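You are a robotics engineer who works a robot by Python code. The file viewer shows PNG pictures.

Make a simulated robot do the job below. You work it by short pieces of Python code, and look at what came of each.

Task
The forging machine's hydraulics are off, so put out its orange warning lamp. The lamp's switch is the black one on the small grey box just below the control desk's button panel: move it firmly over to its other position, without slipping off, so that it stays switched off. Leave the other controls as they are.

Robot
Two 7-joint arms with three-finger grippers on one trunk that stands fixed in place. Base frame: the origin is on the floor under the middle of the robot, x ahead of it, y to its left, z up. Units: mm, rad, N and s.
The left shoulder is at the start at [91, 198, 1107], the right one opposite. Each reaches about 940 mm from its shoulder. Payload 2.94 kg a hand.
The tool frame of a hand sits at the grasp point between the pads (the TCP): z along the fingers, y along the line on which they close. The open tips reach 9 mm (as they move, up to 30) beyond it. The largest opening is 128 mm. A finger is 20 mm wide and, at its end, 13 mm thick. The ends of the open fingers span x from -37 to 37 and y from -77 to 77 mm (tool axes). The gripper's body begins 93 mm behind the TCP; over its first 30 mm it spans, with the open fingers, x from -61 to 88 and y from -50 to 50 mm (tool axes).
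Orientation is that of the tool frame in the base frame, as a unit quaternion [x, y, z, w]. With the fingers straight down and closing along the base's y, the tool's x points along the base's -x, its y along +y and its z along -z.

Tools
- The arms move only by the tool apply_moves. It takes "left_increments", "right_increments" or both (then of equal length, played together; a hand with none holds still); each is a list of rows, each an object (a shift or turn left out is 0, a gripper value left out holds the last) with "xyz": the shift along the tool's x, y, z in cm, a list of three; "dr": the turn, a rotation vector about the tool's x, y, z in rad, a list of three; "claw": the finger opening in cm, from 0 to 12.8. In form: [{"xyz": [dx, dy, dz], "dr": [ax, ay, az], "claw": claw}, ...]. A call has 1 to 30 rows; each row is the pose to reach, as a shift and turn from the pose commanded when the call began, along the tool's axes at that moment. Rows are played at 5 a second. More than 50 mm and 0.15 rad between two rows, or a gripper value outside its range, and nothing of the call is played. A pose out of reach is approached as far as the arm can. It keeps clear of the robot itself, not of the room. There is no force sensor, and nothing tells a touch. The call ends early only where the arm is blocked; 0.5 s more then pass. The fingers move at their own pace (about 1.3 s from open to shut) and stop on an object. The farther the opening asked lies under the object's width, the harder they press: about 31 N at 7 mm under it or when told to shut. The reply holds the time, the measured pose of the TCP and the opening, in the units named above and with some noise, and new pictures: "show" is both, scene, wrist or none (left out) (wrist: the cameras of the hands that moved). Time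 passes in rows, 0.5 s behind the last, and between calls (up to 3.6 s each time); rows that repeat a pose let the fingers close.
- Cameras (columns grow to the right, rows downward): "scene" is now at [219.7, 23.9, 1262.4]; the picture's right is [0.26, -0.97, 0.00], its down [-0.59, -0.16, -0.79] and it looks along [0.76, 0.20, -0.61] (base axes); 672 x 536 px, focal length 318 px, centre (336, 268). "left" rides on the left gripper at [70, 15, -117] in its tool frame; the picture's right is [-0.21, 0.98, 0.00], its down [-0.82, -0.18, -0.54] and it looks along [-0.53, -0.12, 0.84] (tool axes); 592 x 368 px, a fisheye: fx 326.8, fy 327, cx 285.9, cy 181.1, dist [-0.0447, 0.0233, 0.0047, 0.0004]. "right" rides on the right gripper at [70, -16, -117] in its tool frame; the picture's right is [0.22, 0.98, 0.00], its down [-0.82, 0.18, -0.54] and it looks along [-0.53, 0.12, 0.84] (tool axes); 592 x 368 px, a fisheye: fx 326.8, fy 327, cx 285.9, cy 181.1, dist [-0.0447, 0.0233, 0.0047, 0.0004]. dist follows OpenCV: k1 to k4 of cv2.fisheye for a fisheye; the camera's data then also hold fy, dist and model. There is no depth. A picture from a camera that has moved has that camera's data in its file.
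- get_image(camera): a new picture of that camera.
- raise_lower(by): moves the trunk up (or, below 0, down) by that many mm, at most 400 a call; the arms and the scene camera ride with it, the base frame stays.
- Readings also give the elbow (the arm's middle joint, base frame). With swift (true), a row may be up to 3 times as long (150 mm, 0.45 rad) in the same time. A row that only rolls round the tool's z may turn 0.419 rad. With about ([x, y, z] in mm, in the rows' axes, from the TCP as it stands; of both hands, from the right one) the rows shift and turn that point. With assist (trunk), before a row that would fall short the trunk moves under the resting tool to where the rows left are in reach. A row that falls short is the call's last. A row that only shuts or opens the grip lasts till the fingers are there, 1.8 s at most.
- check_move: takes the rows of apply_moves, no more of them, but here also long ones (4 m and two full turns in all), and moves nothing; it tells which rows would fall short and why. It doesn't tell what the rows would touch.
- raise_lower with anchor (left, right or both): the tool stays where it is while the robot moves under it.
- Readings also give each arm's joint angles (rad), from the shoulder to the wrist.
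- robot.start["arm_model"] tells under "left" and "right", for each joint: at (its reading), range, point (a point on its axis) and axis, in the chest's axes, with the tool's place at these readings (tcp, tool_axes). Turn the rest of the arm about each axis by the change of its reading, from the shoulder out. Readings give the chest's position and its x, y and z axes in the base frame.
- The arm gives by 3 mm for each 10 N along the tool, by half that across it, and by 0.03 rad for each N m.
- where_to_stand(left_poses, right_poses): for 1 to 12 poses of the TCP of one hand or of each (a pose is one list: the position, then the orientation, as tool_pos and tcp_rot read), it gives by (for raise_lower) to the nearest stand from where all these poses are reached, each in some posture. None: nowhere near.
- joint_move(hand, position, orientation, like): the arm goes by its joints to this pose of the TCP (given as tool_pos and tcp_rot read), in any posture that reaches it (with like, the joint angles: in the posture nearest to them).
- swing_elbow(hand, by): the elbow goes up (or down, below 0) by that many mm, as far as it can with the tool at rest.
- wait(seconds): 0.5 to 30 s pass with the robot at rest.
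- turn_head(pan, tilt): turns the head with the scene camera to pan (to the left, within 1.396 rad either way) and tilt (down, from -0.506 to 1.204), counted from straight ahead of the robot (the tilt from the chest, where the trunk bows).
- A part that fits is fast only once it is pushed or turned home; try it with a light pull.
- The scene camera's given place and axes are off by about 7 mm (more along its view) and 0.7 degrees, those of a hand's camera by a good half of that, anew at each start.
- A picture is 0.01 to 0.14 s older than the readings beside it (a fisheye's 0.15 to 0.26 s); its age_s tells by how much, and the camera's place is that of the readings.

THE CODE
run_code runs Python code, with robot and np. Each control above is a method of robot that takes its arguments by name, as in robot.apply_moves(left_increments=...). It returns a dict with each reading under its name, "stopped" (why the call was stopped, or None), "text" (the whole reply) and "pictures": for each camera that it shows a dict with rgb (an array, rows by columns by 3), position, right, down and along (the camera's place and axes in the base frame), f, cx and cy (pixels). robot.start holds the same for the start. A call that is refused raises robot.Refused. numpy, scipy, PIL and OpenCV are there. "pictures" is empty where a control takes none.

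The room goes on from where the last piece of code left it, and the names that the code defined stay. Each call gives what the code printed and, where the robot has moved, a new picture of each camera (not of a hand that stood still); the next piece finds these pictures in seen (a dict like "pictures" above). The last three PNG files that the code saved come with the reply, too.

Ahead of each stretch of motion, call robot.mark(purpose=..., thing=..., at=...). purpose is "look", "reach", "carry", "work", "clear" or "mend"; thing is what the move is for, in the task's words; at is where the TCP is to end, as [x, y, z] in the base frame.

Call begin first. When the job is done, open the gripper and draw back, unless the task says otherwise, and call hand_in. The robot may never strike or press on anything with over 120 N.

Request:
begin()

```text
The code runs in /workdir/runs/start0.
t: 0.0
left_tool_pos: [449.8, 415.8, 1126.7]
left_tcp_rot: [0.0, 1.0, 0.001, 0.0]
left_grip_width: 127.9
left_joint angles: [0.258, 1.866, 0.866, 1.773, 1.951, -2.011, 0.522]
left_elbow: [176.4, 538.0, 1209.4]
right_tool_pos: [563.6, 29.3, 1126.0]
right_tcp_rot: [0.0, 1.0, 0.0, 0.001]
right_grip_width: 128.2
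right_joint angles: [2.274, 0.777, -0.949, 1.536, -1.367, 2.011, -1.792]
right_elbow: [466.2, -257.5, 1214.9]
trunk travel left (down, up): [-325.0, 222.0]
chest position: [68.9, 0.2, 1120.1]
chest axes: [[0.8356, 0.0003, -0.5493], [-0.0004, 1.0, 0.0], [0.5493, 0.0002, 0.8356]]
head pan, tilt: [0.258, 0.658]
at 0 s; pictures: scene, right, left
```

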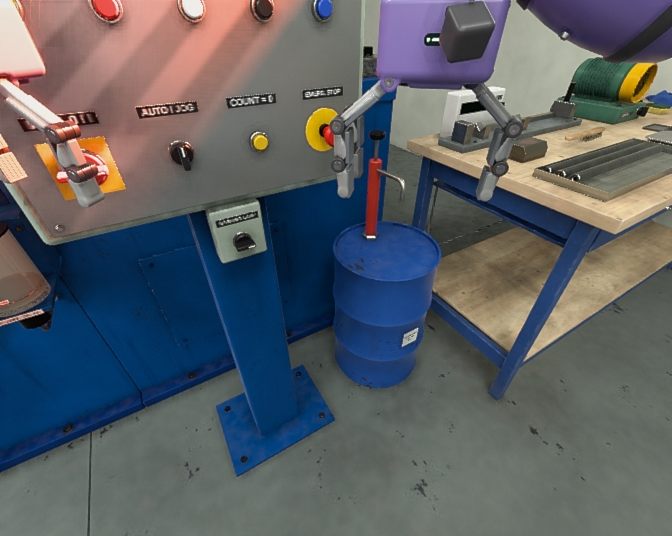

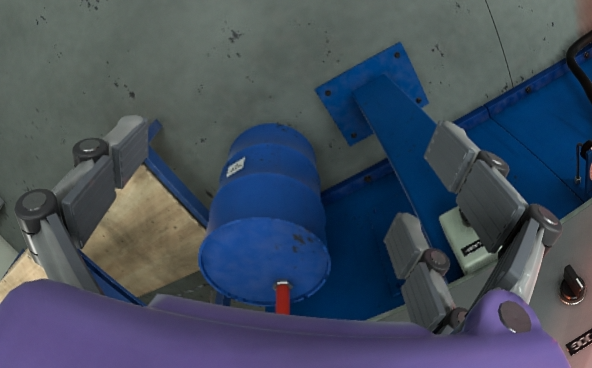

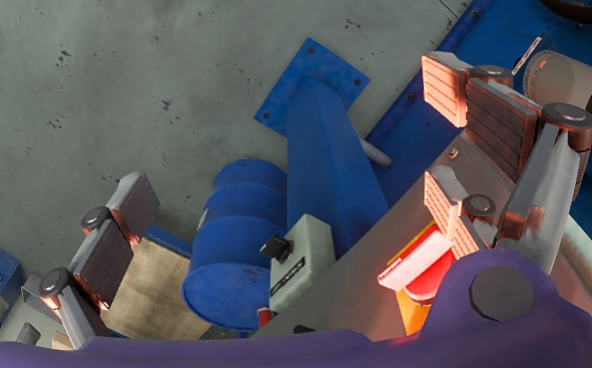

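```python
import cv2, json
from PIL import Image
S=robot.start
print(S.keys())
for k,v in S['pictures'].items():
    print(k,{a:b for a,b in v.items() if a!='rgb'})
print(S['arm_model'])
def crop(p,x0,y0,x1,y1,s,name):
    im=Image.fromarray(p['rgb']).crop((x0,y0,x1,y1)).resize((int((x1-x0)*s),int((y1-y0)*s)),Image.BICUBIC); im.save(name)
P=S['pictures']
crop(P['scene'],190,180,290,280,9,'a.png')
crop(P['left'],240,200,350,320,8,'b.png')
crop(P['right'],420,190,520,290,8,'c.png')
```

```text
dict_keys(['stopped', 'text', 't', 'left_tool_pos', 'left_tcp_rot', 'left_grip_width', 'left_joint angles', 'left_elbow', 'right_tool_pos', 'right_tcp_rot', 'right_grip_width', 'right_joint angles', 'right_elbow', 'trunk travel left (down, up)', 'chest position', 'chest axes', 'head pan, tilt', 'pictures', 'arm_model'])
scene {'position': array([ 219.7,   23.9, 1262.4]), 'right': array([ 0.2561, -0.9667,  0.    ]), 'down': array([-0.5914, -0.1567, -0.791 ]), 'along': array([ 0.7646,  0.2025, -0.6118]), 'f': 317.9, 'cx': 336.0, 'cy': 268.0, 'age_s': 0.031}
right {'position': array([ 492.3,   12.8, 1243.6]), 'right': array([-2.152e-01,  9.765e-01,  3.000e-04]), 'down': array([0.8215, 0.1809, 0.5408]), 'along': array([ 0.5281,  0.1166, -0.8411]), 'f': 326.8, 'cx': 285.9, 'cy': 181.1, 'fy': 327.0, 'dist': array([-0.0447,  0.0233,  0.0047,  0.0004]), 'model': 'fisheye', 'age_s': 0.197}
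left {'position': array([ 377.6,  430.6, 1243.1]), 'right': array([0.214 , 0.9768, 0.001 ]), 'down': array([ 0.8219, -0.1808,  0.5402]), 'along': array([ 0.5279, -0.1147, -0.8416]), 'f': 326.8, 'cx': 285.9, 'cy': 181.1, 'fy': 327.0, 'dist': array([-0.0447,  0.0233,  0.0047,  0.0004]), 'model': 'fisheye', 'age_s': 0.189}
{'left': {'at': [0.25848, 1.86646, 0.86656, 1.77395, 1.95075, -2.0101, 0.52203], 'range': [[-1.15192, 2.96706], [-0.40143, 2.56563], [-2.56563, 2.56563], [0.03491, 2.51327], [-2.86234, 2.86234], [-2.00713, 2.00713], [-3.00197, 3.00197]], 'point': [[20.0, 125.6, 0.0], [25.5, 198.4, 0.7], [25.6, 302.8, 32.5], [39.4, 538.3, 133.8], [87.5, 517.4, 232.7], [184.0, 414.4, 412.4], [214.2, 414.4, 366.4]], 'axis': [[0.0, -0.9553, -0.2955], [0.9668, -0.0755, 0.2441], [-0.0011, -0.9566, -0.2916], [0.9022, 0.1248, -0.4128], [-0.4221, 0.4511, -0.7863], [-0.4164, -0.867, -0.2739], [-0.5493, -0.0001, 0.8356]], 'slides': [False, False, False, False, False, False, False], 'tcp': [314.7, 414.4, 213.5], 'tool_axes': [[-0.8356, -0.0004, -0.5493], [-0.0004, 1.0, -0.0001], [0.5493, 0.0001, -0.8356]]}, 'right': {'at': [2.27364, 0.77702, -0.94981, 1.53606, -1.36607, 2.00992, -1.79315], 'range': [[-1.15192, 2.96706], [-0.40143, 2.56563], [-2.56563, 2.56563], [0.03491, 2.51327], [-2.86234, 2.86234], [-2.00713, 2.00713], [-3.00197, 3.00197]], 'point': [[20.0, -125.6, 0.0], [36.5, -188.1, 33.9], [110.5, -217.5, 108.6], [280.3, -258.1, 296.8], [294.4, -172.5, 367.6], [278.9, 29.2, 473.8], [309.2, 29.2, 427.9]], 'axis': [[0.0, -0.9553, 0.2955], [0.6464, -0.2255, -0.7289], [0.6778, -0.269, 0.6843], [-0.7296, -0.3614, 0.5806], [-0.0675, 0.8829, 0.4647], [-0.8147, 0.2201, -0.5365], [0.55, 0.0001, -0.8352]], 'slides': [False, False, False, False, False, False, False], 'tcp': [409.8, 29.2,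 275.1], 'tool_axes': [[-0.8352, -0.0004, -0.55], [-0.0004, 1.0, -0.0002], [0.55, 0.0001, -0.8352]]}}
at 0 s; pictures: a.png, b.png, c.png
```

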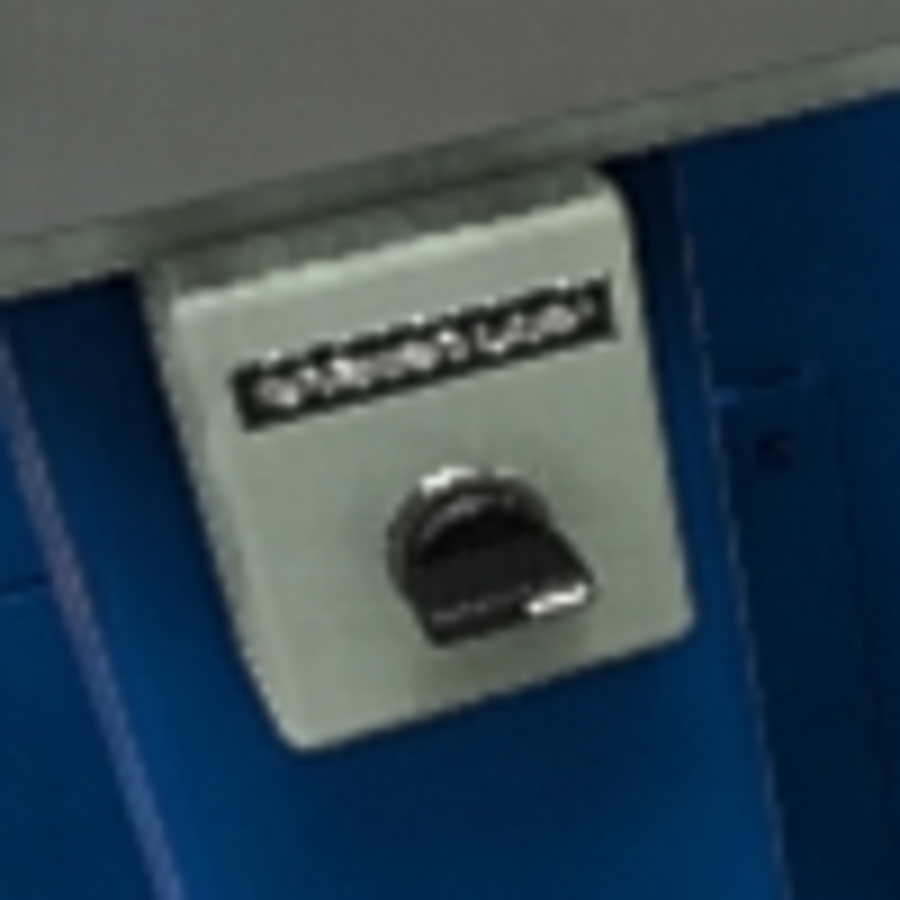

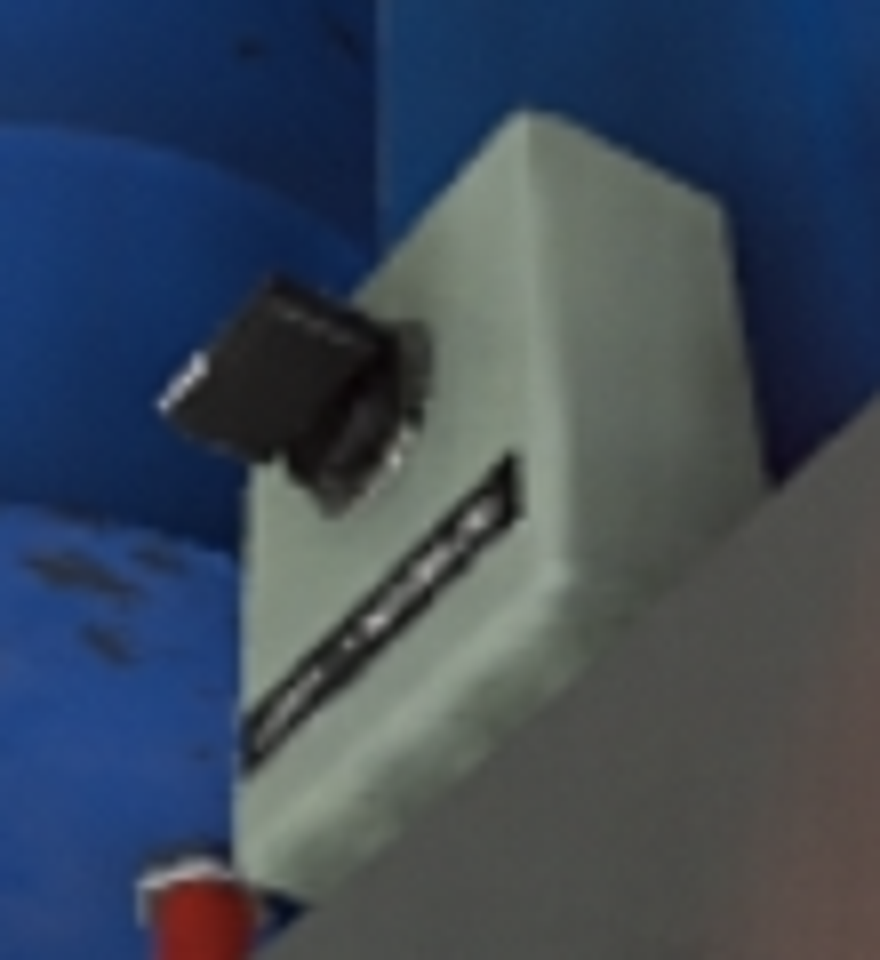

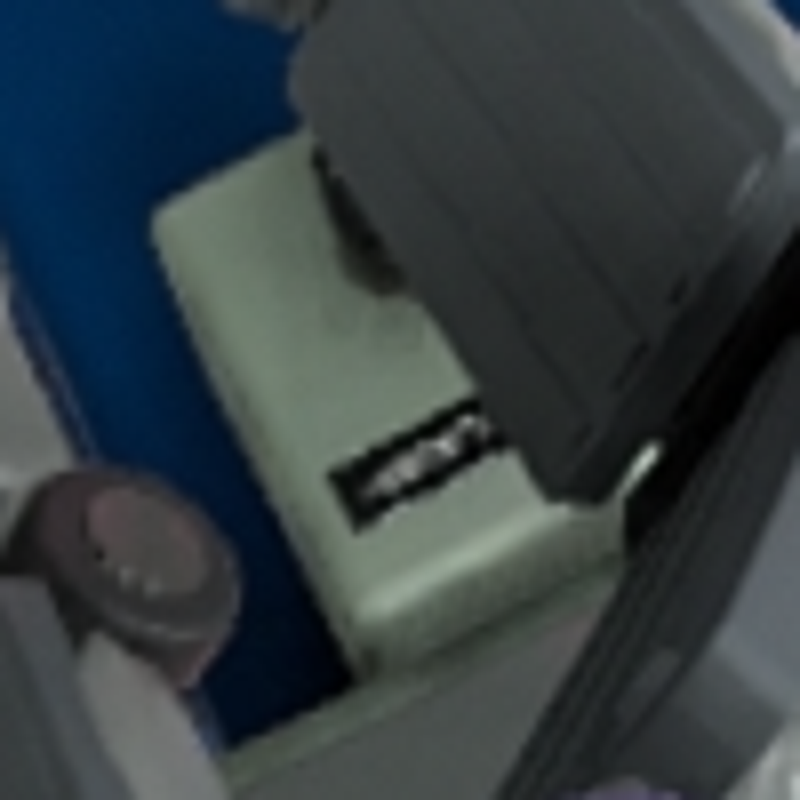

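```python
np.set_printoptions(precision=3,suppress=True)
def ray(p,u,v):
    if p.get('model')=='fisheye':
        K=np.array([[p['f'],0,p['cx']],[0,p['fy'],p['cy']],[0,0,1]])
        x,y=cv2.fisheye.undistortPoints(np.array([[[u,v]]],float),K,np.array(p['dist'],float))[0,0]
    else: x,y=(u-p['cx'])/p['f'],(v-p['cy'])/p['f']
    d=p['right']*x+p['down']*y+p['along']
    return np.array(p['position'],float),d/np.linalg.norm(d)
def proj(p,X):
    X=np.atleast_2d(X)-p['position']
    c=np.stack([X@p['right'],X@p['down'],X@p['along']],1)
    if p.get('model')=='fisheye':
        r=np.hypot(c[:,0],c[:,1]); th=np.arctan2(r,c[:,2]); k=p['dist']
        td=th*(1+k[0]*th**2+k[1]*th**4+k[2]*th**6+k[3]*th**8)
        return np.stack([p['cx']+p['f']*td*c[:,0]/r,p['cy']+p['fy']*td*c[:,1]/r],1)
    return np.stack([p['cx']+p['f']*c[:,0]/c[:,2],p['cy']+p['f']*c[:,1]/c[:,2]],1)
def tri(rays):
    A=np.zeros((3,3));b=np.zeros(3)
    for o,d in rays:
        M=np.eye(3)-np.outer(d,d);A+=M;b+=M@o
    X=np.linalg.solve(A,b)
    return X,[round(float(np.linalg.norm(np.cross(X-o,d))),1) for o,d in rays]
sc=lambda x,y:ray(P['scene'],190+x/9-.5,180+y/9-.5)
lf=lambda x,y:ray(P['left'],240+x/8-.5,200+y/8-.5)
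rt=lambda x,y:ray(P['right'],420+x/8-.5,190+y/8-.5)
pts={
'boxBL':[sc(300,750),lf(528,112)],
'boxTL':[sc(178,305),lf(565,575)],
'boxTR':[sc(615,190),lf(240,860),rt(365,612)],
'boxBR':[sc(692,628),rt(157,215)],
'labTL':[sc(228,372),lf(520,512)],
'labBL':[sc(246,432),lf(515,452)],
'labTR':[sc(608,277),lf(245,775),rt(355,530)],
'labBR':[sc(618,337),lf(243,735),rt(328,472)],
'wingL':[sc(435,630),lf(275,282)],
'wingR':[sc(592,590),lf(162,405)],
}
T={}
for k,r in pts.items():
    T[k],e=tri(r);print(k,T[k],e)
crop(P['scene'],0,0,380,260,3,'a.png')
```

```text
boxBL [681.313 394.666 858.179] [0.4, 0.4]
boxTL [680.906 394.956 975.159] [0.0, 0.0]
boxTR [745.15  326.309 977.191] [2.8, 1.7, 1.1]
boxBR [741.361 321.867 866.628] [1.2, 1.2]
labTL [682.433 388.311 959.098] [0.1, 0.1]
labBL [683.121 388.023 944.361] [0.3, 0.3]
labTR [740.111 328.201 960.27 ] [1.0, 0.5, 0.6]
labBR [739.48  327.193 947.548] [1.3, 2.8, 1.8]
wingL [676.253 348.168 902.359] [1.0, 1.0]
wingR [699.925 321.188 903.242] [0.2, 0.2]
at 0 s; pictures: a.png
```

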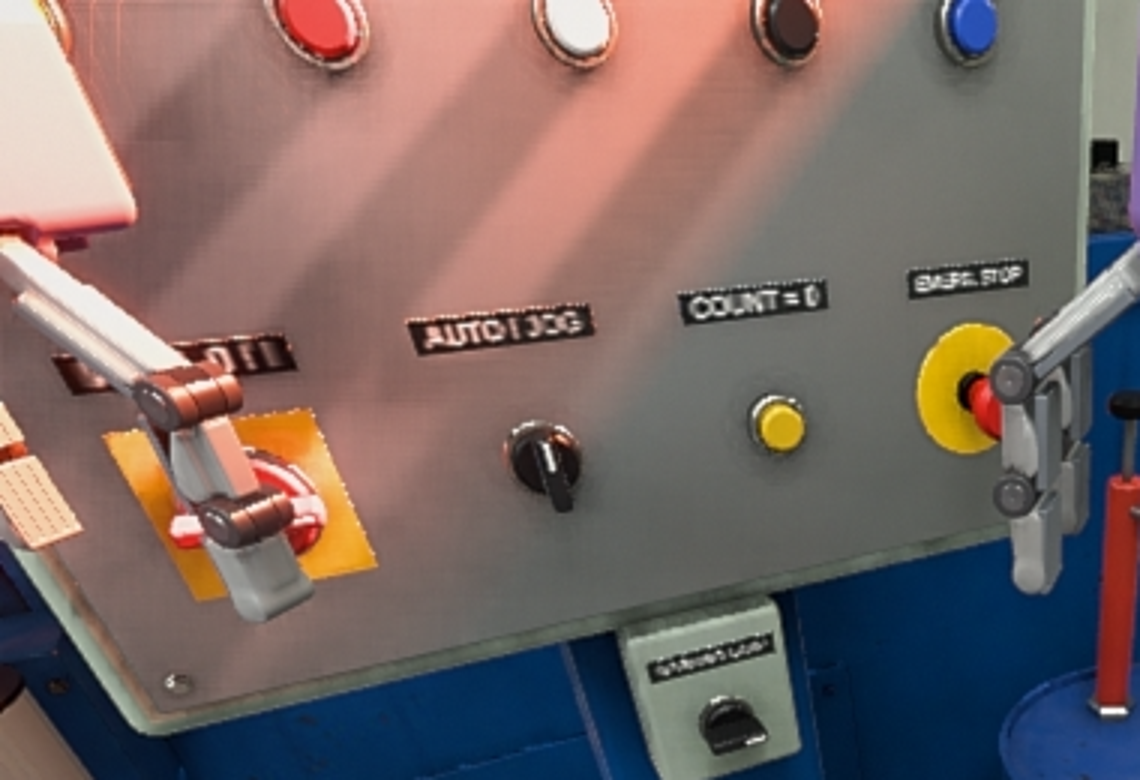

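```python
r=robot.get_image(camera='right'); pr=r['pictures']['right']
r=robot.get_image(camera='scene'); ps=r['pictures']['scene']
r=robot.get_image(camera='left'); pl=r['pictures']['left']
crop(pr,0,0,592,368,2.5,'a.png')
crop(pl,0,0,592,368,2.5,'b.png')
crop(ps,300,0,560,220,5,'c.png')
```

```text
at 0 s; pictures: a.png, b.png, c.png
```

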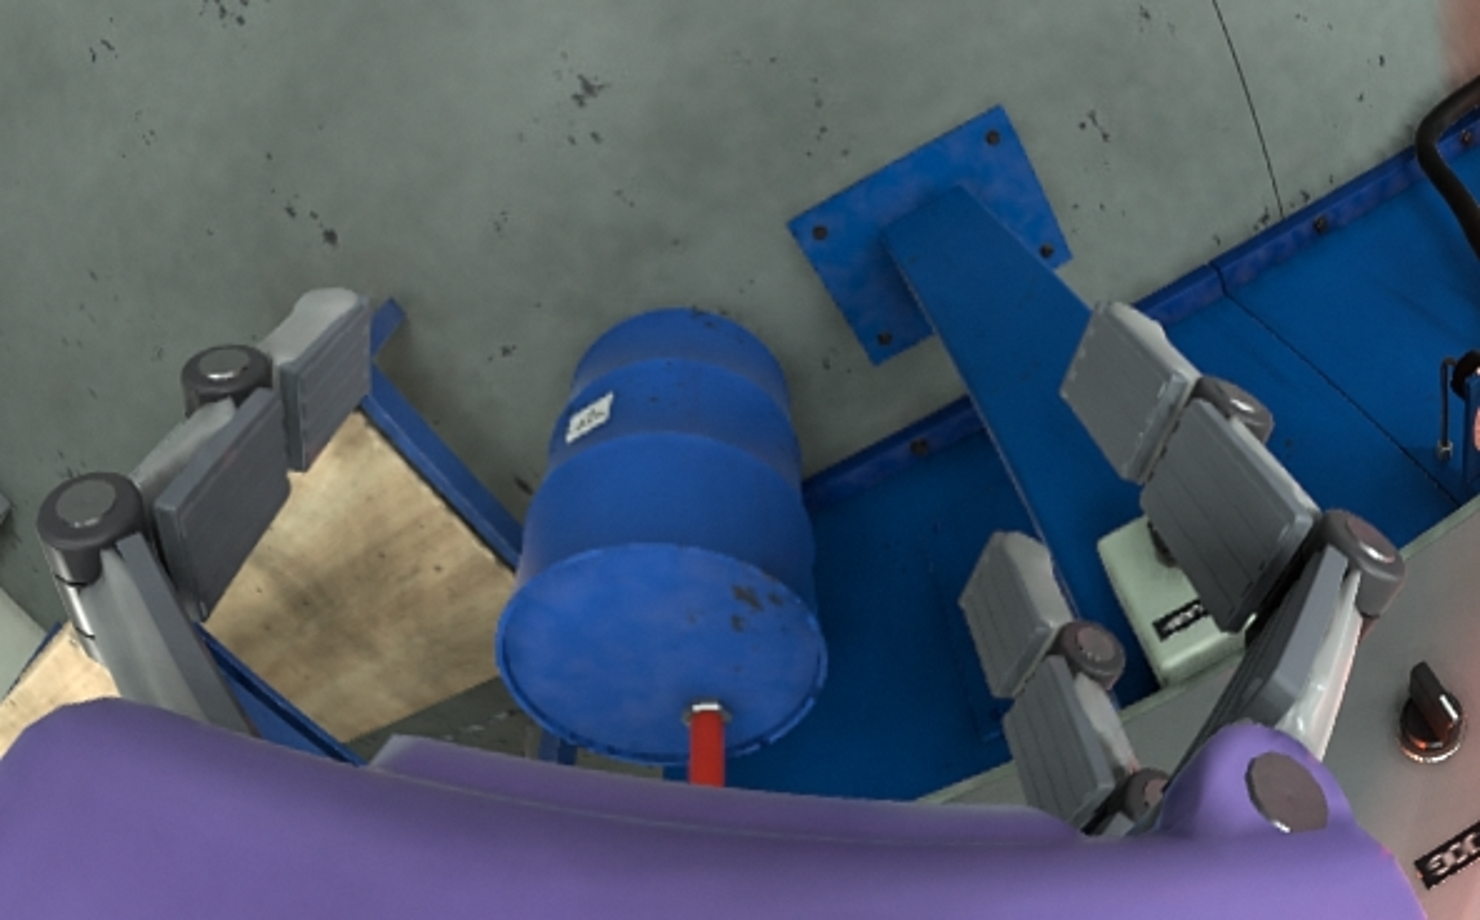

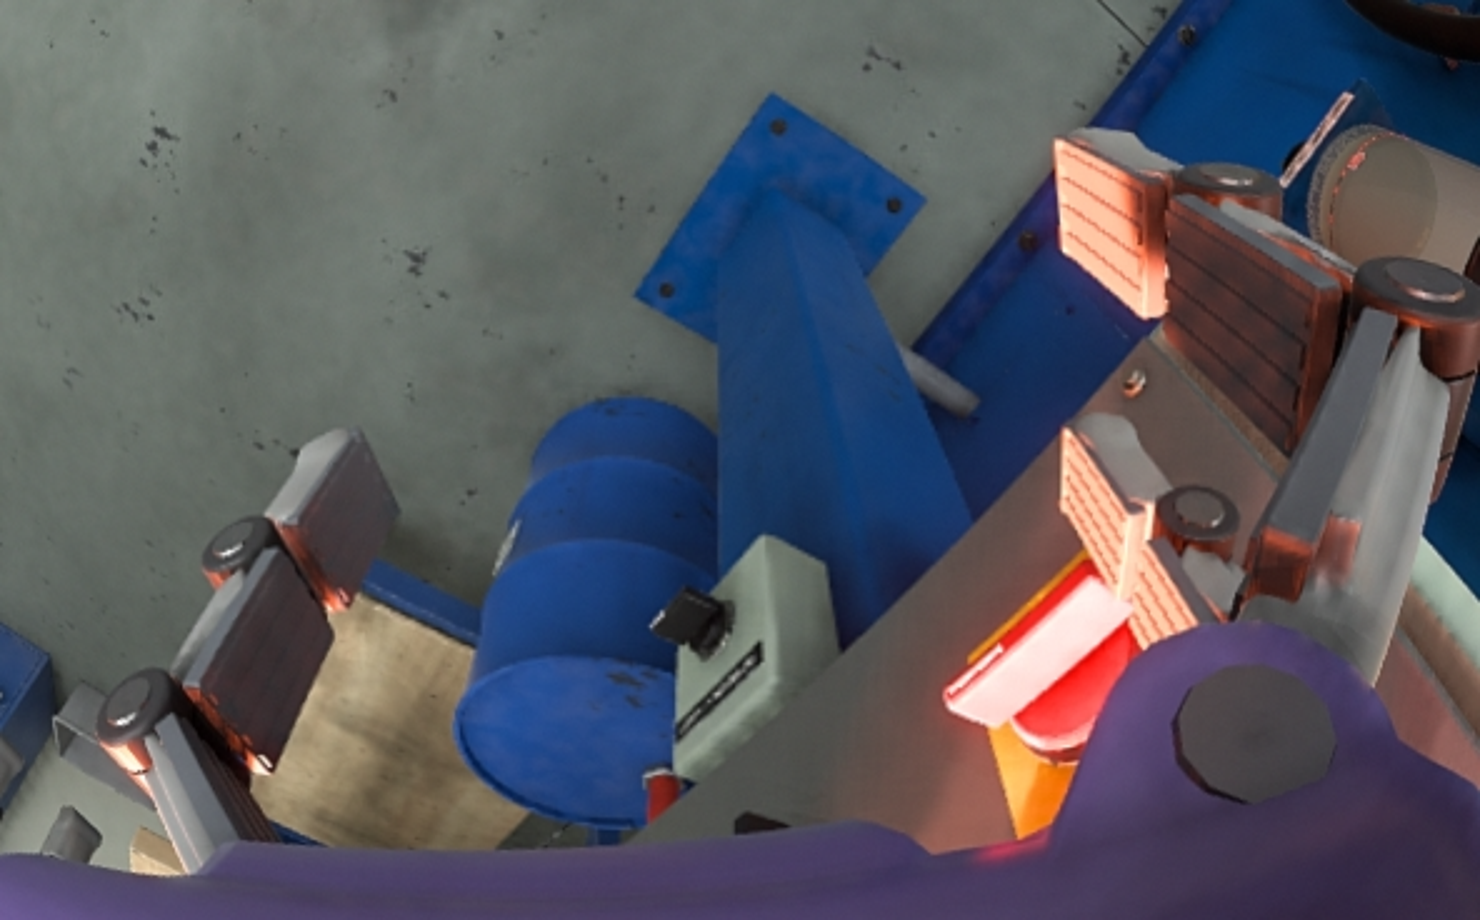

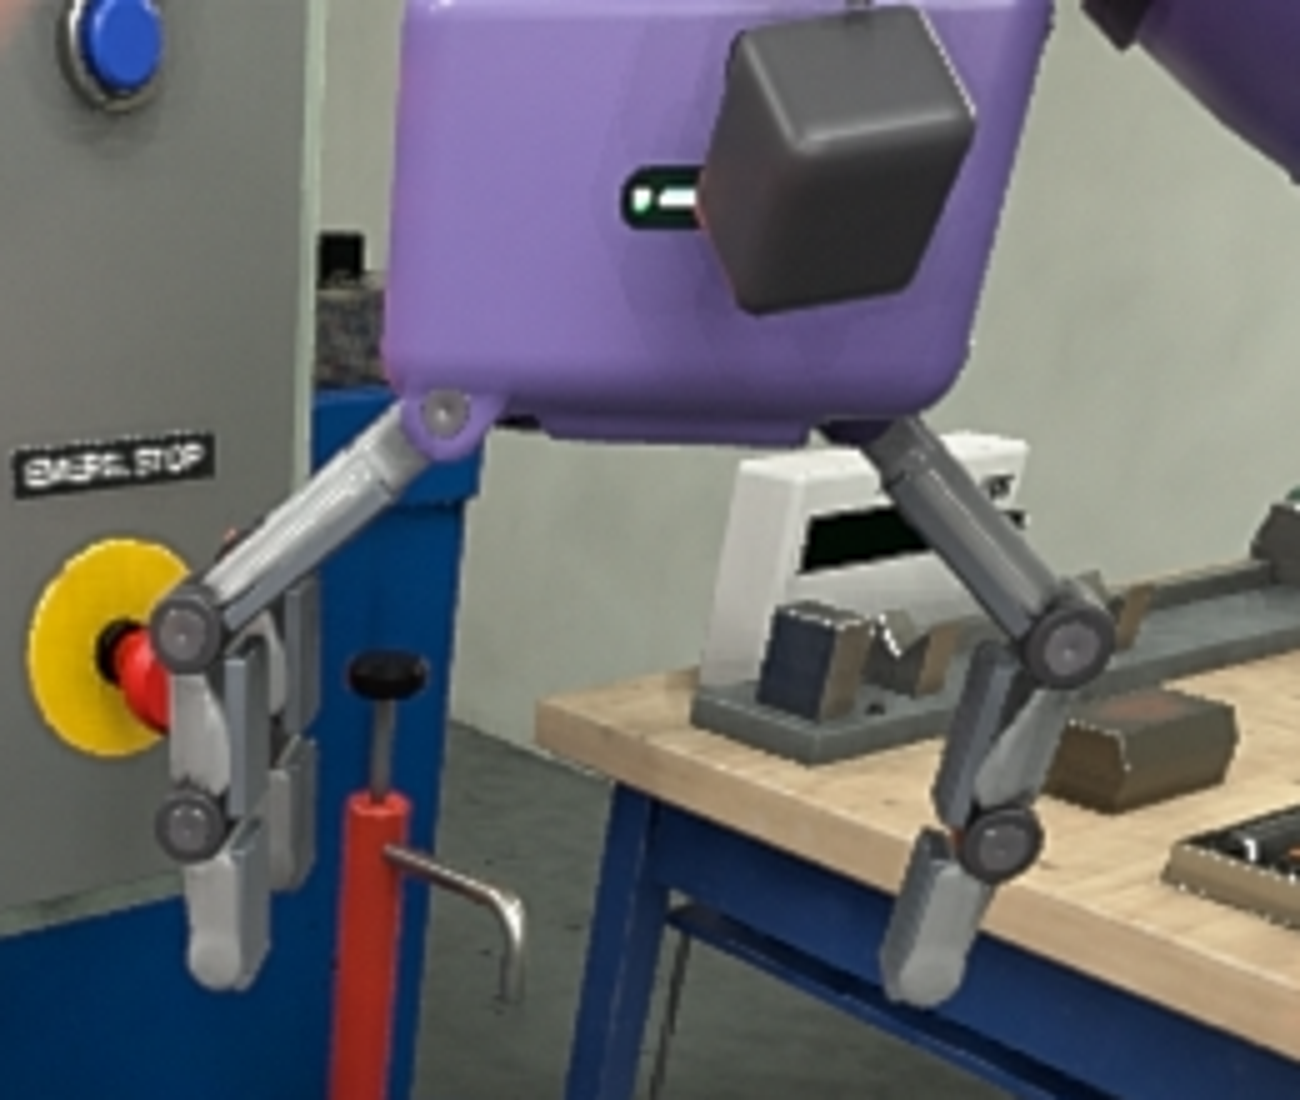

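```python
from scipy.spatial.transform import Rotation as Rot, Slerp
s3=lambda x,y:ray(P['scene'],x/3-.5,y/3-.5)
l25=lambda x,y:ray(pl,x/2.5-.5,y/2.5-.5)
r25=lambda x,y:ray(pr,x/2.5-.5,y/2.5-.5)
print('screw',tri([s3(177,685),l25(1135,382)]))
print('autojog base',tri([s3(543,458),r25(1430,727)]))
print('main R',tri([s3(322,505),l25(947,695)]))
print('main plate BR',tri([s3(377,567),l25(968,660)]))
# base plate corners for yaw
bp=[tri([ray(ps,237,475),l25(772,93),r25(1001,105)]),tri([ray(ps,334,420),l25(636,295),r25(789,222)]),tri([ray(ps,217,406),l25(926,198),r25(1072,258)])]
for b in bp: print(b)
d=bp[1][0]-bp[0][0]; print(np.degrees(np.arctan2(d[1],d[0])))
d=bp[2][0]-bp[0][0]; print(np.degrees(np.arctan2(d[1],d[0])))
def onz(r,z): o,d=r; return o+d*(z-o[2])/d[2]
for c,(A,B) in {'s':(ray(ps,237,475),ray(ps,334,420)),'l':(l25(772,93),l25(636,295)),'r':(r25(1001,105),r25(789,222))}.items():
    d=onz(B,10)-onz(A,10); print(c,np.degrees(np.arctan2(d[1],d[0])))
# panel bottom edge direction
for c,(A,B) in {'s':(s3(160,712),s3(1000,520)),'l':(l25(1150,335),l25(625,840))}.items():
    d=onz(B,1000)-onz(A,1000); print(c,onz(A,1000),onz(B,1000),np.degrees(np.arctan2(d[1],d[0])))
# finger geometry in the tool frame
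def tool(r,h):
    return np.array(r[h+'_tool_pos'],float),Rot.from_quat(r[h+'_tcp_rot']).as_matrix()
p0,R0=tool(S,'right')
def ony(r,y):
    o,d=r;o=R0.T@(o-p0);d=R0.T@d; return o+d*(y-o[1])/d[1]
for q in [(1100,305),(1061,388),(1135,482),(1180,385),(995,535),(960,600),(995,695)]: print(q,ony(r25(*q),64))
for q in [(368,298),(370,392),(303,470),(295,370)]: print(q,ony(r25(*q),-64))
```

```text
screw (array([ 525.408,  551.432, 1009.366]), [1.0, 1.0])
autojog base (array([ 666.101,  406.362, 1093.271]), [0.2, 0.2])
main R (array([ 568.342,  457.59 , 1095.275]), [2.1, 2.1])
main plate BR (array([ 599.455,  473.798, 1052.382]), [1.5, 1.5])
(array([548.564, 476.723,   6.088]), [7.4, 3.8, 4.5])
(array([824.988, 199.   ,   8.44 ]), [6.5, 2.1, 4.7])
(array([756.388, 684.936,   6.952]), [9.7, 4.1, 5.9])
-45.13424547503019
45.05368158908256
s -45.29291092932204
l -45.11111280041546
r -44.67558811359049
s [ 511.673  553.828 1000.   ] [ 876.803  205.156 1000.   ] -43.67920772374291
l [ 513.837  561.836 1000.   ] [ 779.414  288.581 1000.   ] -45.816338143635704
(1100, 305) [37.083 64.    12.319]
(1061, 388) [18.25  64.    13.644]
(1135, 482) [ 19.605  64.    -20.596]
(1180, 385) [ 37.37   64.    -19.687]
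(995, 535) [-17.573  64.     12.484]
(960, 600) [-37.118  64.     13.02 ]
(995, 695) [-35.528  64.    -17.168]
(368, 298) [ 13.356 -64.      3.293]
(370, 392) [ -6.101 -64.      4.992]
(303, 470) [ -2.968 -64.    -25.22 ]
(295, 370) [ 14.486 -64.    -25.682]
at 0 s; pictures: none, as the robot has not moved
```

```python
a=np.array([1,1,0])/2**.5; u=np.array([1,-1,0])/2**.5; Z=np.array([0,0,1.])
W=lambda A,U,z:a*A+u*U+Z*z
AUZ=lambda X:np.array([X@a,X@u,X[2]])
RA=np.stack([-u,Z,a],1); RB=np.stack([u,-Z,a],1)
print(np.linalg.det(RA),np.linalg.det(RB))
def rows_for(poses,p0,R0):
    rows=[]
    for q in poses:
        row={'xyz':(R0.T@(q[0]-p0)/10).tolist(),'dr':Rot.from_matrix(R0.T@q[1]).as_rotvec().tolist()}
        if len(q)>2 and q[2] is not None: row['claw']=float(q[2])
        rows.append(row)
    return rows
rz=lambda t:Rot.from_rotvec([0,0,t]).as_matrix()
for nm,R in (('A',RA),('B',RB)):
    poses=[(W(620,250,902),R),(W(725,250,902),R),(W(725,250,902),R@rz(-0.8)),(W(725,250,902),R@rz(-1.65)),(W(620,250,902),R@rz(-1.65))]
    r=robot.check_move(right_increments=rows_for(poses,p0,R0)); print(nm,r['text'])
```

```text
0.9999999999999999 0.9999999999999999
A right hand would fall short: row 4, 5 (row 4: joint 5, 7 at its end (1 is at the shoulder); short by 2.0 mm and 0.611 rad; another posture of the arm reaches the last pose; with assist the robot looks for a place from which the rows are in reach)
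B right hand would fall short: row 1, 2, 3 (row 1: the arm would meet the robot's body; short by 70.0 mm and 0.559 rad; another posture of the arm reaches the last pose; with assist the robot looks for a place from which the rows are in reach)
at 0 s; pictures: scene
```

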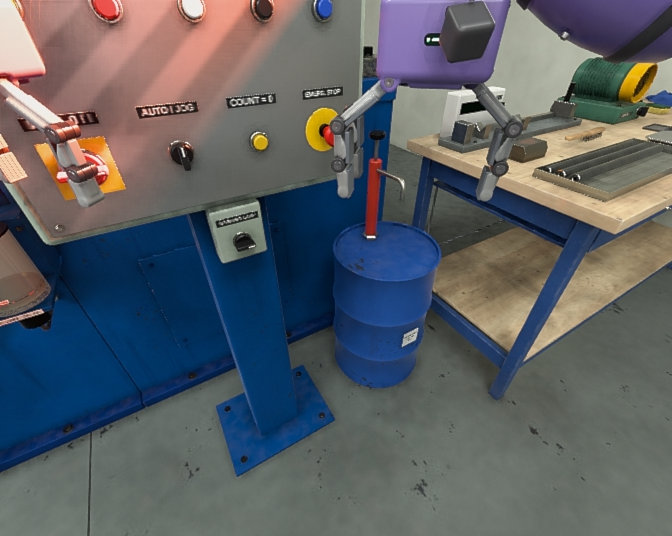

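```python
from scipy.optimize import least_squares
AM=S['arm_model']
def fk(h,q,cp=None,ca=None,full=False):
    m=AM[h]; cp=np.array(S['chest position'] if cp is None else cp,float); C=np.array(S['chest axes'] if ca is None else ca,float).T
    R=np.eye(3);t=np.zeros(3);pts=[]
    for i in range(7):
        ax=np.array(m['axis'][i]);ax=ax/np.linalg.norm(ax);pt=np.array(m['point'][i])
        pts.append(cp+C@(R@pt+t))
        Ri=Rot.from_rotvec(ax*(q[i]-m['at'][i])).as_matrix()
        t=t+R@(pt-Ri@pt);R=R@Ri
    p=cp+C@(R@np.array(m['tcp'])+t);Rt=C@R@np.array(m['tool_axes']).T
    return (p,Rt,pts) if full else (p,Rt)
print(fk('right',S['right_joint angles'],full=True))
def ik(h,p,R,q0,w=0.02,qref=None):
    lo,hi=np.array(AM[h]['range']).T
    qref=q0 if qref is None else qref
    def f(q):
        pp,RR=fk(h,q)
        return np.r_[(pp-p)/100,Rot.from_matrix(R.T@RR).as_rotvec()*2,w*(q-qref)]
    s=least_squares(f,np.clip(q0,lo+1e-3,hi-1e-3),bounds=(lo,hi))
    return s.x,np.linalg.norm(s.fun[:6])
rng=np.random.default_rng(0)
for h in ('right','left'):
  q0=np.array(S[h+'_joint angles']); lo,hi=np.array(AM[h]['range']).T
  print(h,q0)
  for nm,R in (('A',RA),('B',RB)):
    sols=[]
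    for i in range(14):
        qs=q0 if i==0 else rng.uniform(lo,hi)
        q,e=ik(h,W(725,250,902),R,qs,qref=q0,w=0.01)
        if e<0.01 and not any(np.abs(q-s).max()<0.1 for s in sols):
            sols.append(q); print(nm,q,'elbow',fk(h,q,full=True)[2][3].round(), 'dist',np.linalg.norm(q-q0).round(2))
```

```text
(array([ 562.524,   29.404, 1125.307]), array([[-1.   ,  0.   ,  0.002],
       [ 0.001,  1.   , -0.   ],
       [-0.002, -0.   , -1.   ]]), [array([  85.662, -125.394, 1109.114]), array([ 118.095, -187.881, 1128.385]), array([ 220.969, -217.233, 1150.189]), array([ 466.224, -257.731, 1214.281]), array([ 516.816, -172.145, 1265.796]), array([ 562.023,   29.5  , 1363.243]), array([ 562.191,   29.478, 1308.246])])
right [ 2.274  0.777 -0.949  1.536 -1.367  2.011 -1.792]
A [ 1.13  -0.267 -0.265  1.345 -2.847  0.366 -1.952] elbow [262. -32. 820.] dist 2.8
A [ 1.524  0.254 -1.062  1.365  2.569  0.523 -0.115] elbow [ 409. -151.  902.] dist 4.63
A [ 1.722  0.334 -1.354  1.37  -0.604 -0.659 -2.896] elbow [ 446. -155.  964.] dist 3.1
B [ 1.277  0.027 -0.645  1.354 -0.261 -0.361 -0.924] elbow [ 334. -105.  835.] dist 3.05
left [ 0.258  1.866  0.866  1.773  1.951 -2.011  0.522]
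A [ 1.156  1.023 -0.844  1.887 -0.508 -1.799  0.058] elbow [321. 437. 937.] dist 3.28
A [ 2.359 -0.323  2.566  1.879  1.253 -0.729  2.008] elbow [ 385.  -60. 1111.] dist 4.05
A [ 1.064 -0.401  0.698  1.883  1.836  0.431  2.19 ] elbow [231.  21. 811.] dist 3.82
B [ 0.916  0.724 -0.41   1.875 -0.797 -1.557  2.886] elbow [269. 383. 839.] dist 4.09
B [ 0.967 -0.281  0.521  1.878  1.857  0.582 -0.862] elbow [221.  63. 787.] dist 3.73
B [ 2.156  1.052 -2.232  1.889 -2.862  1.901  0.929] elbow [ 435.  368. 1159.] dist 7.25
B [ 1.525  1.166 -1.367  1.897 -0.213 -1.918 -2.757] elbow [ 370.  440. 1030.] dist 4.75
at 0 s; pictures: none, as the robot has not moved
```

```python
q0=np.array(S['right_joint angles'])
for A0 in (560,600,630):
  for qr in ([1.6,0.3,-1.1,1.8,-0.6,-0.6,-0.2],[1.3,0.3,-0.7,1.8,-0.3,-0.4,-0.9]):
    qr=np.array(qr)
    q,e=ik('right',W(A0,250,902),RB,qr,w=0.01)
    print(A0,q,round(e,4),'elbow',fk('right',q,full=True)[2][3].round())
    if A0==600:
      for s in np.linspace(0,1,11):
        p,R,pts=fk('right',q0+(q-q0)*s,full=True)
        print('   ',round(s,1),p.round(),AUZ(p).round(),R[:,2],R[:,0])
```

```text
560 [ 1.321  0.575 -1.141  1.988 -0.553 -0.782 -0.198] 0.0 elbow [ 376. -284.  875.]
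560 [ 0.992  0.329 -0.769  1.976 -0.285 -0.588 -0.857] 0.0 elbow [ 275. -238.  786.]
600 [ 1.375  0.505 -1.13   1.858 -0.539 -0.735 -0.183] 0.0 elbow [ 389. -255.  880.]
    0.0 [ 563.   29. 1125.] [ 419.  377. 1125.] [ 0.002 -0.    -1.   ] [-1.     0.001 -0.002]
    0.1 [ 546.   97. 1079.] [ 455.  317. 1079.] [-0.109  0.238 -0.965] [-0.985  0.102  0.136]
    0.2 [ 523.  160. 1050.] [ 483.  257. 1050.] [-0.224  0.463 -0.858] [-0.919  0.193  0.344]
    0.3 [ 502.  215. 1038.] [ 507.  203. 1038.] [-0.309  0.66  -0.685] [-0.771  0.248  0.587]
    0.4 [ 489.  259. 1037.] [ 528.  163. 1037.] [-0.335  0.818 -0.468] [-0.528  0.248  0.812]
    0.5 [ 489.  290. 1042.] [ 551.  141. 1042.] [-0.283  0.929 -0.239] [-0.207  0.184  0.961]
    0.6 [ 503.  308. 1043.] [ 573.  138. 1043.] [-0.152  0.988 -0.036] [0.149 0.059 0.987]
    0.7 [ 529.  312. 1034.] [ 594.  153. 1034.] [0.046 0.993 0.107] [ 0.475 -0.116  0.872]
    0.8 [ 559.  302. 1008.] [ 609.  182. 1008.] [0.281 0.946 0.165] [ 0.706 -0.32   0.632]
    0.9 [586. 280. 963.] [613. 216. 963.] [0.514 0.848 0.127] [ 0.789 -0.526  0.318]
    1.0 [601. 247. 902.] [600. 250. 902.] [ 0.707  0.707 -0.   ] [ 0.707 -0.707 -0.   ]
600 [ 1.065  0.267 -0.76   1.846 -0.282 -0.553 -0.85 ] 0.0 elbow [ 295. -209.  794.]
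    0.0 [ 563.   29. 1125.] [ 419.  377. 1125.] [ 0.002 -0.    -1.   ] [-1.     0.001 -0.002]
    0.1 [ 533.  103. 1076.] [ 450.  304. 1076.] [-0.167  0.25  -0.954] [-0.985  0.004  0.173]
    0.2 [ 496.  170. 1052.] [ 471.  231. 1052.] [-0.339  0.481 -0.809] [-0.921  0.007  0.39 ]
    0.3 [ 464.  225. 1050.] [ 487.  169. 1050.] [-0.462  0.674 -0.576] [-0.783 -0.006  0.621]
    0.4 [ 447.  266. 1065.] [ 504.  128. 1065.] [-0.496  0.819 -0.29 ] [-0.561 -0.047  0.826]
    0.5 [ 452.  292. 1083.] [ 526.  112. 1083.] [-0.417  0.909 -0.002] [-0.266 -0.12   0.956]
    0.6 [ 477.  304. 1092.] [ 553.  122. 1092.] [-0.232  0.945  0.231] [ 0.066 -0.221  0.973]
    0.7 [ 517.  303. 1082.] [ 580.  151. 1082.] [0.026 0.932 0.361] [ 0.38  -0.343  0.859]
    0.8 [ 559.  291. 1046.] [ 601.  190. 1046.] [0.308 0.88  0.362] [ 0.618 -0.474  0.627]
    0.9 [591. 271. 984.] [610. 226. 984.] [0.552 0.801 0.232] [ 0.734 -0.599  0.32 ]
    1.0 [601. 247. 902.] [600. 250. 902.] [ 0.707  0.707 -0.   ] [ 0.707 -0.707 -0.   ]
630 [ 1.413  0.451 -1.121  1.753 -0.535 -0.695 -0.169] 0.0 elbow [ 397. -232.  885.]
630 [ 1.119  0.22  -0.749  1.742 -0.282 -0.52  -0.844] 0.0 elbow [ 308. -187.  802.]
at 0 s; pictures: none, as the robot has not moved
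```

```python
def handpts():
    L=[]
    for z in np.linspace(-60,12,5):
        for x in (-37,37): L.append([x,80,z])
        L.append([0,-80,z])
    for z in (-93,-130,-170):
        for x in (-61,0,88):
            for y in (-55,0,55): L.append([x,y,z])
    return np.array(L,float)
HP=handpts(); pL,RL=tool(S,'left'); LP=pL+HP@RL.T
tgt=W(570,252,902)
q,e=ik('right',tgt,RB,np.array([1.5,0.6,-1.3,1.95,-0.7,-0.85,0.05]),w=0.01); print(q,e)
mind=1e9;maxa=0
for s in np.linspace(0,1,41):
    p,R=fk('right',q0+(q-q0)*s); X=p+HP@R.T
    mind=min(mind,np.linalg.norm(X[:,None]-LP[None],axis=2).min()); maxa=max(maxa,(X@a).max())
print('gap to left hand',mind,'max a',maxa)
if mind>60 and maxa<680:
    robot.mark(purpose='reach',thing="the lamp's black switch",at=tgt.round(1).tolist())
    r=robot.joint_move(hand='right',position=tgt.tolist(),orientation=Rot.from_matrix(RB).as_quat().tolist(),like=q.tolist())
    print(r['text']); last=r
```

```text
[ 1.501  0.622 -1.322  1.959 -0.592 -0.871  0.028] 1.335048025238857e-05
gap to left hand 58.29893325952339 max a 647.2001171597666
at 0 s; pictures: none, as the robot has not moved
```

```python
for A0,U0 in ((570,252),(600,252),(590,280)):
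  for q3 in (-0.8,-1.1,-1.4,-1.7,-2.0):
    lo,hi=np.array(AM['right']['range']).T
    def f(qq):
        pp,RR=fk('right',qq); return np.r_[(pp-W(A0,U0,902))/100,Rot.from_matrix(RB.T@RR).as_rotvec()*2,qq[2]-q3]
    q=least_squares(f,np.array([1.5,0.6,-1.3,1.95,-0.7,-0.85,0.05]),bounds=(lo,hi)).x
    mind=1e9;maxa=0;ps_=[]
    for s in np.linspace(0,1,41):
        p,R=fk('right',q0+(q-q0)*s); X=p+HP@R.T; ps_.append(p)
        mind=min(mind,np.linalg.norm(X[:,None]-LP[None],axis=2).min()); maxa=max(maxa,(X@a).max())
    print(A0,U0,q,'gap %.0f maxa %.0f len %.0f'%(mind,maxa,np.linalg.norm(np.diff(ps_,axis=0),axis=1).sum()),fk('right',q,full=True)[2][3].round())
```

```text
570 252 [ 1.042  0.349 -0.8    1.945 -0.321 -0.592 -0.773] gap 33 maxa 635 len 582 [ 292. -240.  795.]
570 252 [ 1.303  0.546 -1.1    1.955 -0.534 -0.747 -0.241] gap 51 maxa 642 len 508 [ 372. -277.  868.]
570 252 [ 1.571  0.637 -1.4    1.96  -0.601 -0.915  0.11 ] gap 61 maxa 649 len 486 [ 428. -277.  947.]
570 252 [ 1.842  0.643 -1.7    1.961 -0.598 -1.079  0.394] gap 71 maxa 654 len 495 [ 465. -252. 1027.]
570 252 [ 2.111  0.564 -2.     1.956 -0.542 -1.244  0.672] gap 64 maxa 656 len 529 [ 483. -202. 1107.]
600 252 [ 1.1    0.307 -0.8    1.847 -0.325 -0.567 -0.752] gap 30 maxa 659 len 591 [ 308. -219.  803.]
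600 252 [ 1.35   0.497 -1.1    1.857 -0.528 -0.716 -0.221] gap 43 maxa 664 len 519 [ 383. -255.  874.]
600 252 [ 1.611  0.586 -1.4    1.862 -0.588 -0.879  0.138] gap 59 maxa 669 len 497 [ 436. -256.  953.]
600 252 [ 1.874  0.592 -1.7    1.862 -0.578 -1.038  0.43 ] gap 70 maxa 673 len 504 [ 470. -231. 1033.]
600 252 [ 2.135  0.514 -2.     1.858 -0.515 -1.194  0.713] gap 55 maxa 673 len 536 [ 483. -182. 1112.]
590 280 [ 1.114  0.394 -0.8    1.87  -0.301 -0.545 -0.7  ] gap 48 maxa 651 len 577 [ 317. -248.  813.]
590 280 [ 1.355  0.574 -1.1    1.879 -0.527 -0.683 -0.172] gap 57 maxa 657 len 504 [ 386. -280.  885.]
590 280 [ 1.607  0.659 -1.4    1.884 -0.607 -0.839  0.179] gap 70 maxa 661 len 481 [ 434. -281.  961.]
590 280 [ 1.863  0.665 -1.7    1.885 -0.614 -0.996  0.459] gap 80 maxa 665 len 486 [ 467. -258. 1037.]
590 280 [ 2.116  0.591 -2.     1.88  -0.568 -1.155  0.727] gap 73 maxa 667 len 517 [ 483. -211. 1112.]
at 0 s; pictures: none, as the robot has not moved
```

```python
tgt=W(570,265,902)
q,e=ik('right',tgt,RB,np.array([1.8,0.68,-1.65,1.95,-0.61,-1.02,0.39]),w=0.01); print(q,e)
robot.mark(purpose='reach',thing="the lamp's black switch",at=tgt.round(1).tolist())
r=robot.joint_move(hand='right',position=tgt.tolist(),orientation=Rot.from_matrix(RB).as_quat().tolist(),like=q.tolist())
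print(r['text']); last=r; cmd=(tgt,RB)
```

```text
[ 1.803  0.674 -1.656  1.957 -0.614 -1.029  0.374] 1.6093127629645707e-06
t: 4.5
left_tool_pos: [449.8, 415.9, 1126.7]
left_tcp_rot: [0.0, 1.0, 0.001, 0.0]
left_grip_width: 127.9
left_joint angles: [0.302, 1.864, 0.829, 1.775, 1.95, -2.016, 0.524]
left_elbow: [174.4, 538.6, 1207.5]
right_tool_pos: [589.7, 216.2, 902.4]
right_tcp_rot: [0.653, -0.271, 0.27, -0.653]
right_grip_width: 128.2
right_joint angles: [1.728, 0.675, -1.571, 1.955, -0.616, -0.983, 0.297]
right_elbow: [450.6, -274.9, 998.6]
trunk travel left (down, up): [-325.0, 222.0]
chest position: [69.0, 0.3, 1119.6]
chest axes: [[0.8354, -0.0001, -0.5497], [0.0, 1.0, -0.0001], [0.5497, 0.0001, 0.8354]]
head pan, tilt: [0.258, 0.658]
at 4 s; pictures: scene, right
```

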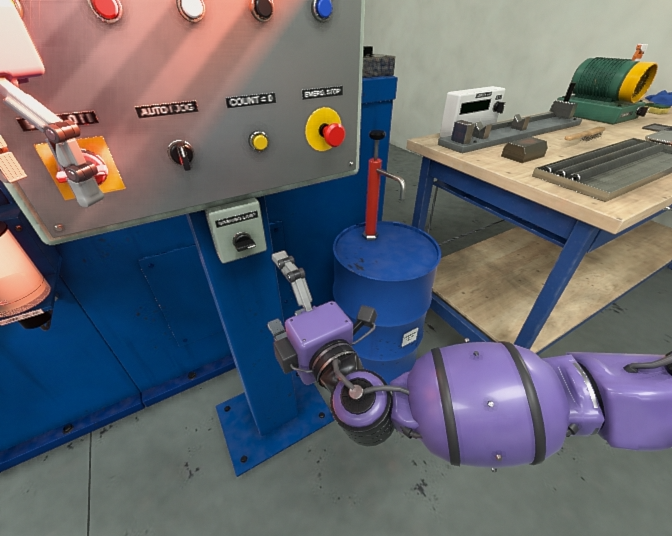

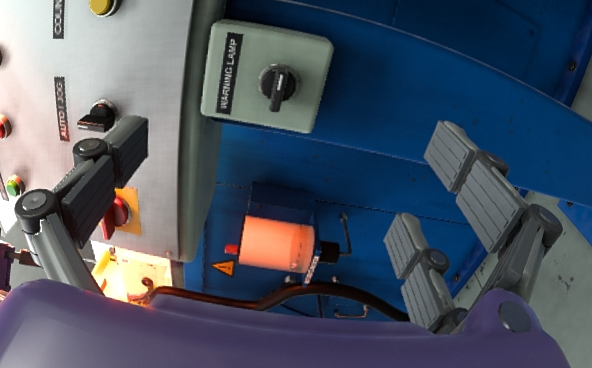

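```python
p1=seen['right']; s1=seen['scene']
print({k:v for k,v in p1.items() if k!='rgb'})
crop(p1,190,10,350,145,7,'a.png')
crop(p1,250,55,310,120,15,'b.png')
```

```text
{'position': array([558.1,  82.6, 918.3]), 'right': array([ 0.15 , -0.152, -0.977]), 'down': array([-0.964,  0.198, -0.179]), 'along': array([ 0.221,  0.968, -0.117]), 'f': 326.8, 'cx': 285.9, 'cy': 181.1, 'fy': 327.0, 'dist': array([-0.045,  0.023,  0.005,  0.   ]), 'model': 'fisheye', 'age_s': 0.201}
at 4 s; pictures: a.png, b.png
```

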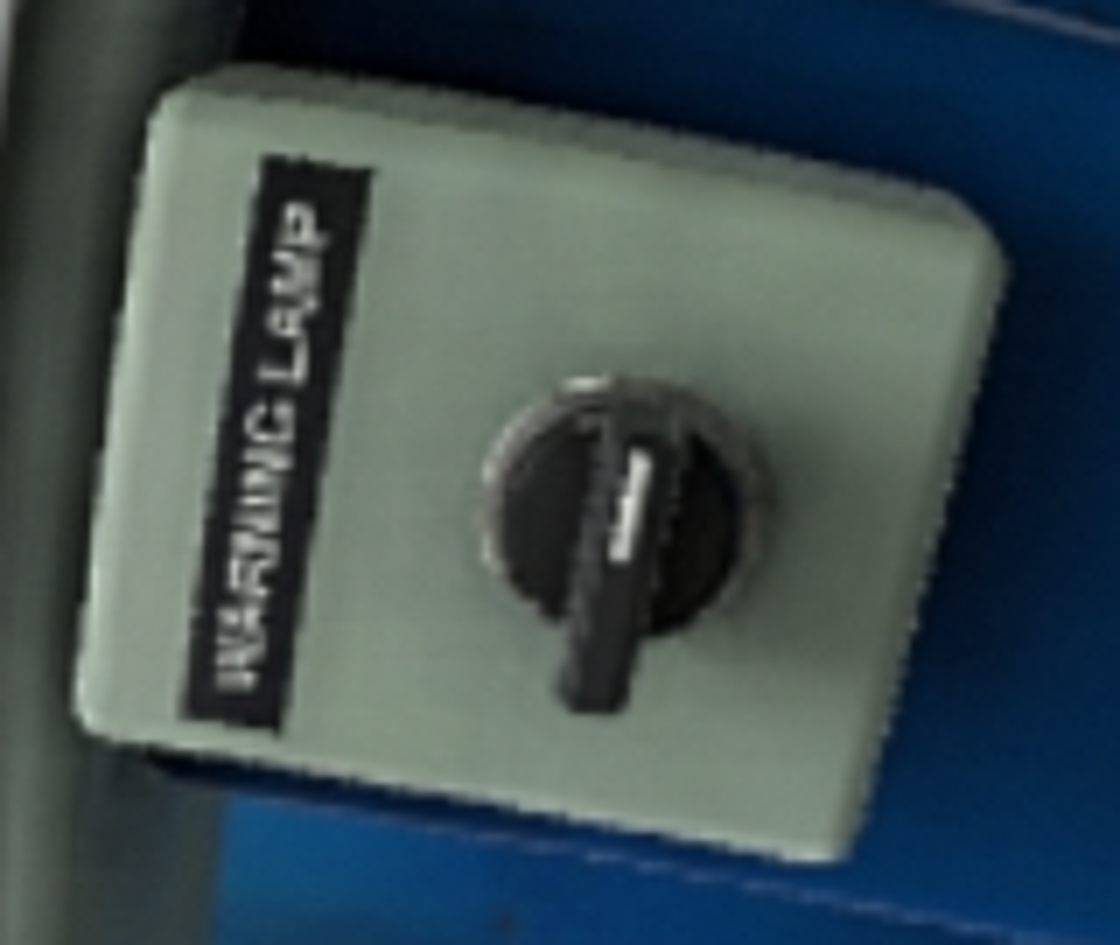

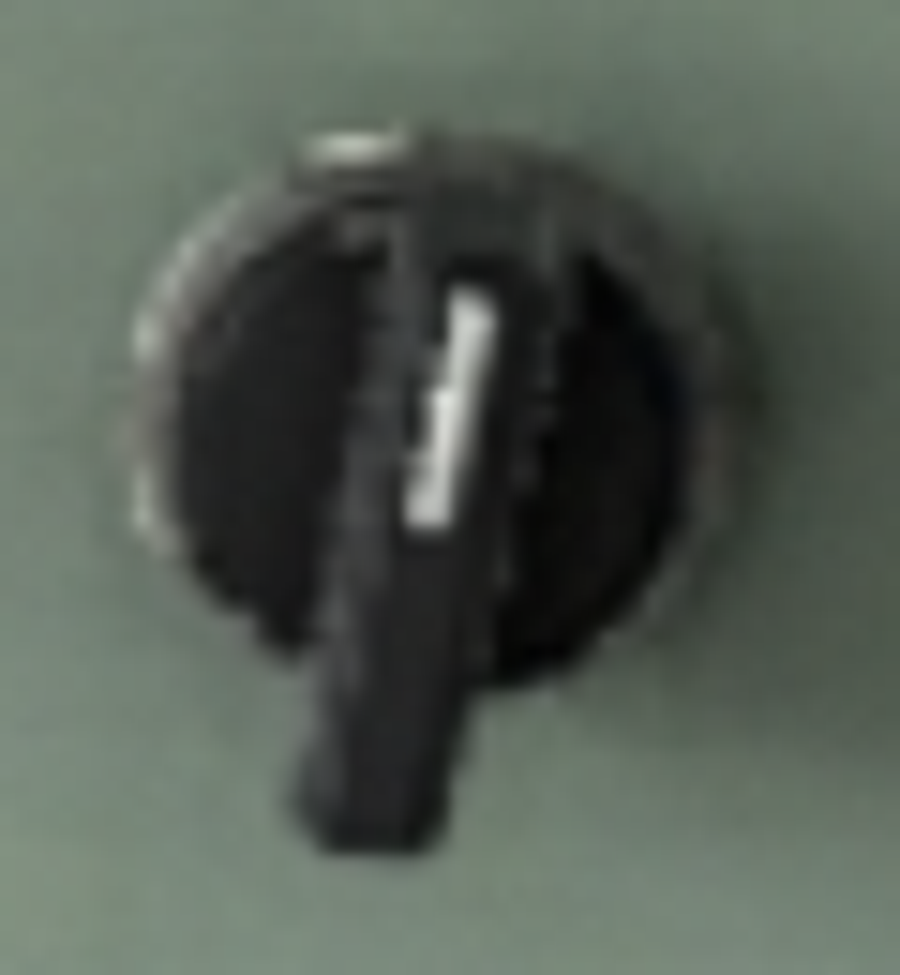

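```python
h7=lambda x,y:ray(p1,190+x/7-.5,10+y/7-.5)
h15=lambda x,y:ray(p1,250+x/15-.5,55+y/15-.5)
obs={
'labTL':[sc(228,372),lf(520,512),h7(183,718)],
'labBL':[sc(246,432),lf(515,452),h7(280,732)],
'labTR':[sc(608,277),lf(245,775),rt(355,530),h7(263,155)],
'labBR':[sc(618,337),lf(243,735),rt(328,472),h7(375,170)],
'wingL':[sc(435,635),lf(272,280),h15(378,850)],
'wingR':[sc(594,595),lf(160,405),h15(477,265)],
'mark':[sc(557,602),lf(182,383),h15(450,410)],
}
for k,rr in obs.items():
    X,e=tri(rr);print(k,AUZ(X),e)
def ona(r,A): o,d=r; return AUZ(o+d*(A-o@a)/(d@a))
for A in (722,726): print(A,[ona(h15(*q),A) for q in [(378,850),(477,265),(320,830),(440,840)]])
for A in (752,756): print(A,[ona(h15(*q),A) for q in [(125,420),(760,420),(450,125)]])
```

```text
labTL [756.77  208.613 960.604] [1.2, 1.6, 2.8]
labBL [756.795 209.104 946.195] [1.7, 1.3, 2.8]
labTR [754.534 291.665 961.555] [0.5, 1.8, 1.1, 2.7]
labBR [754.431 292.227 947.69 ] [1.6, 2.4, 2.4, 1.9]
wingL [723.758 232.724 903.499] [1.1, 2.4, 3.4]
wingR [721.45  269.089 904.706] [2.3, 2.0, 4.2]
mark [721.749 260.763 905.071] [2.1, 1.4, 3.4]
722 [array([722.   , 235.983, 906.017]), array([722.   , 271.899, 907.779]), array([722.   , 236.518, 909.574]), array([722.   , 237.351, 902.61 ])]
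726 [array([726.   , 234.492, 905.834]), array([726.   , 270.942, 907.623]), array([726.   , 235.035, 909.444]), array([726.   , 235.88 , 902.377])]
752 [array([752.   , 250.288, 926.101]), array([752.   , 258.575, 887.178]), array([752.   , 273.281, 910.132])]
756 [array([756.   , 249.138, 926.205]), array([756.   , 257.536, 886.761]), array([756.   , 272.439, 910.023])]
at 4 s; pictures: none, as the robot has not moved
```

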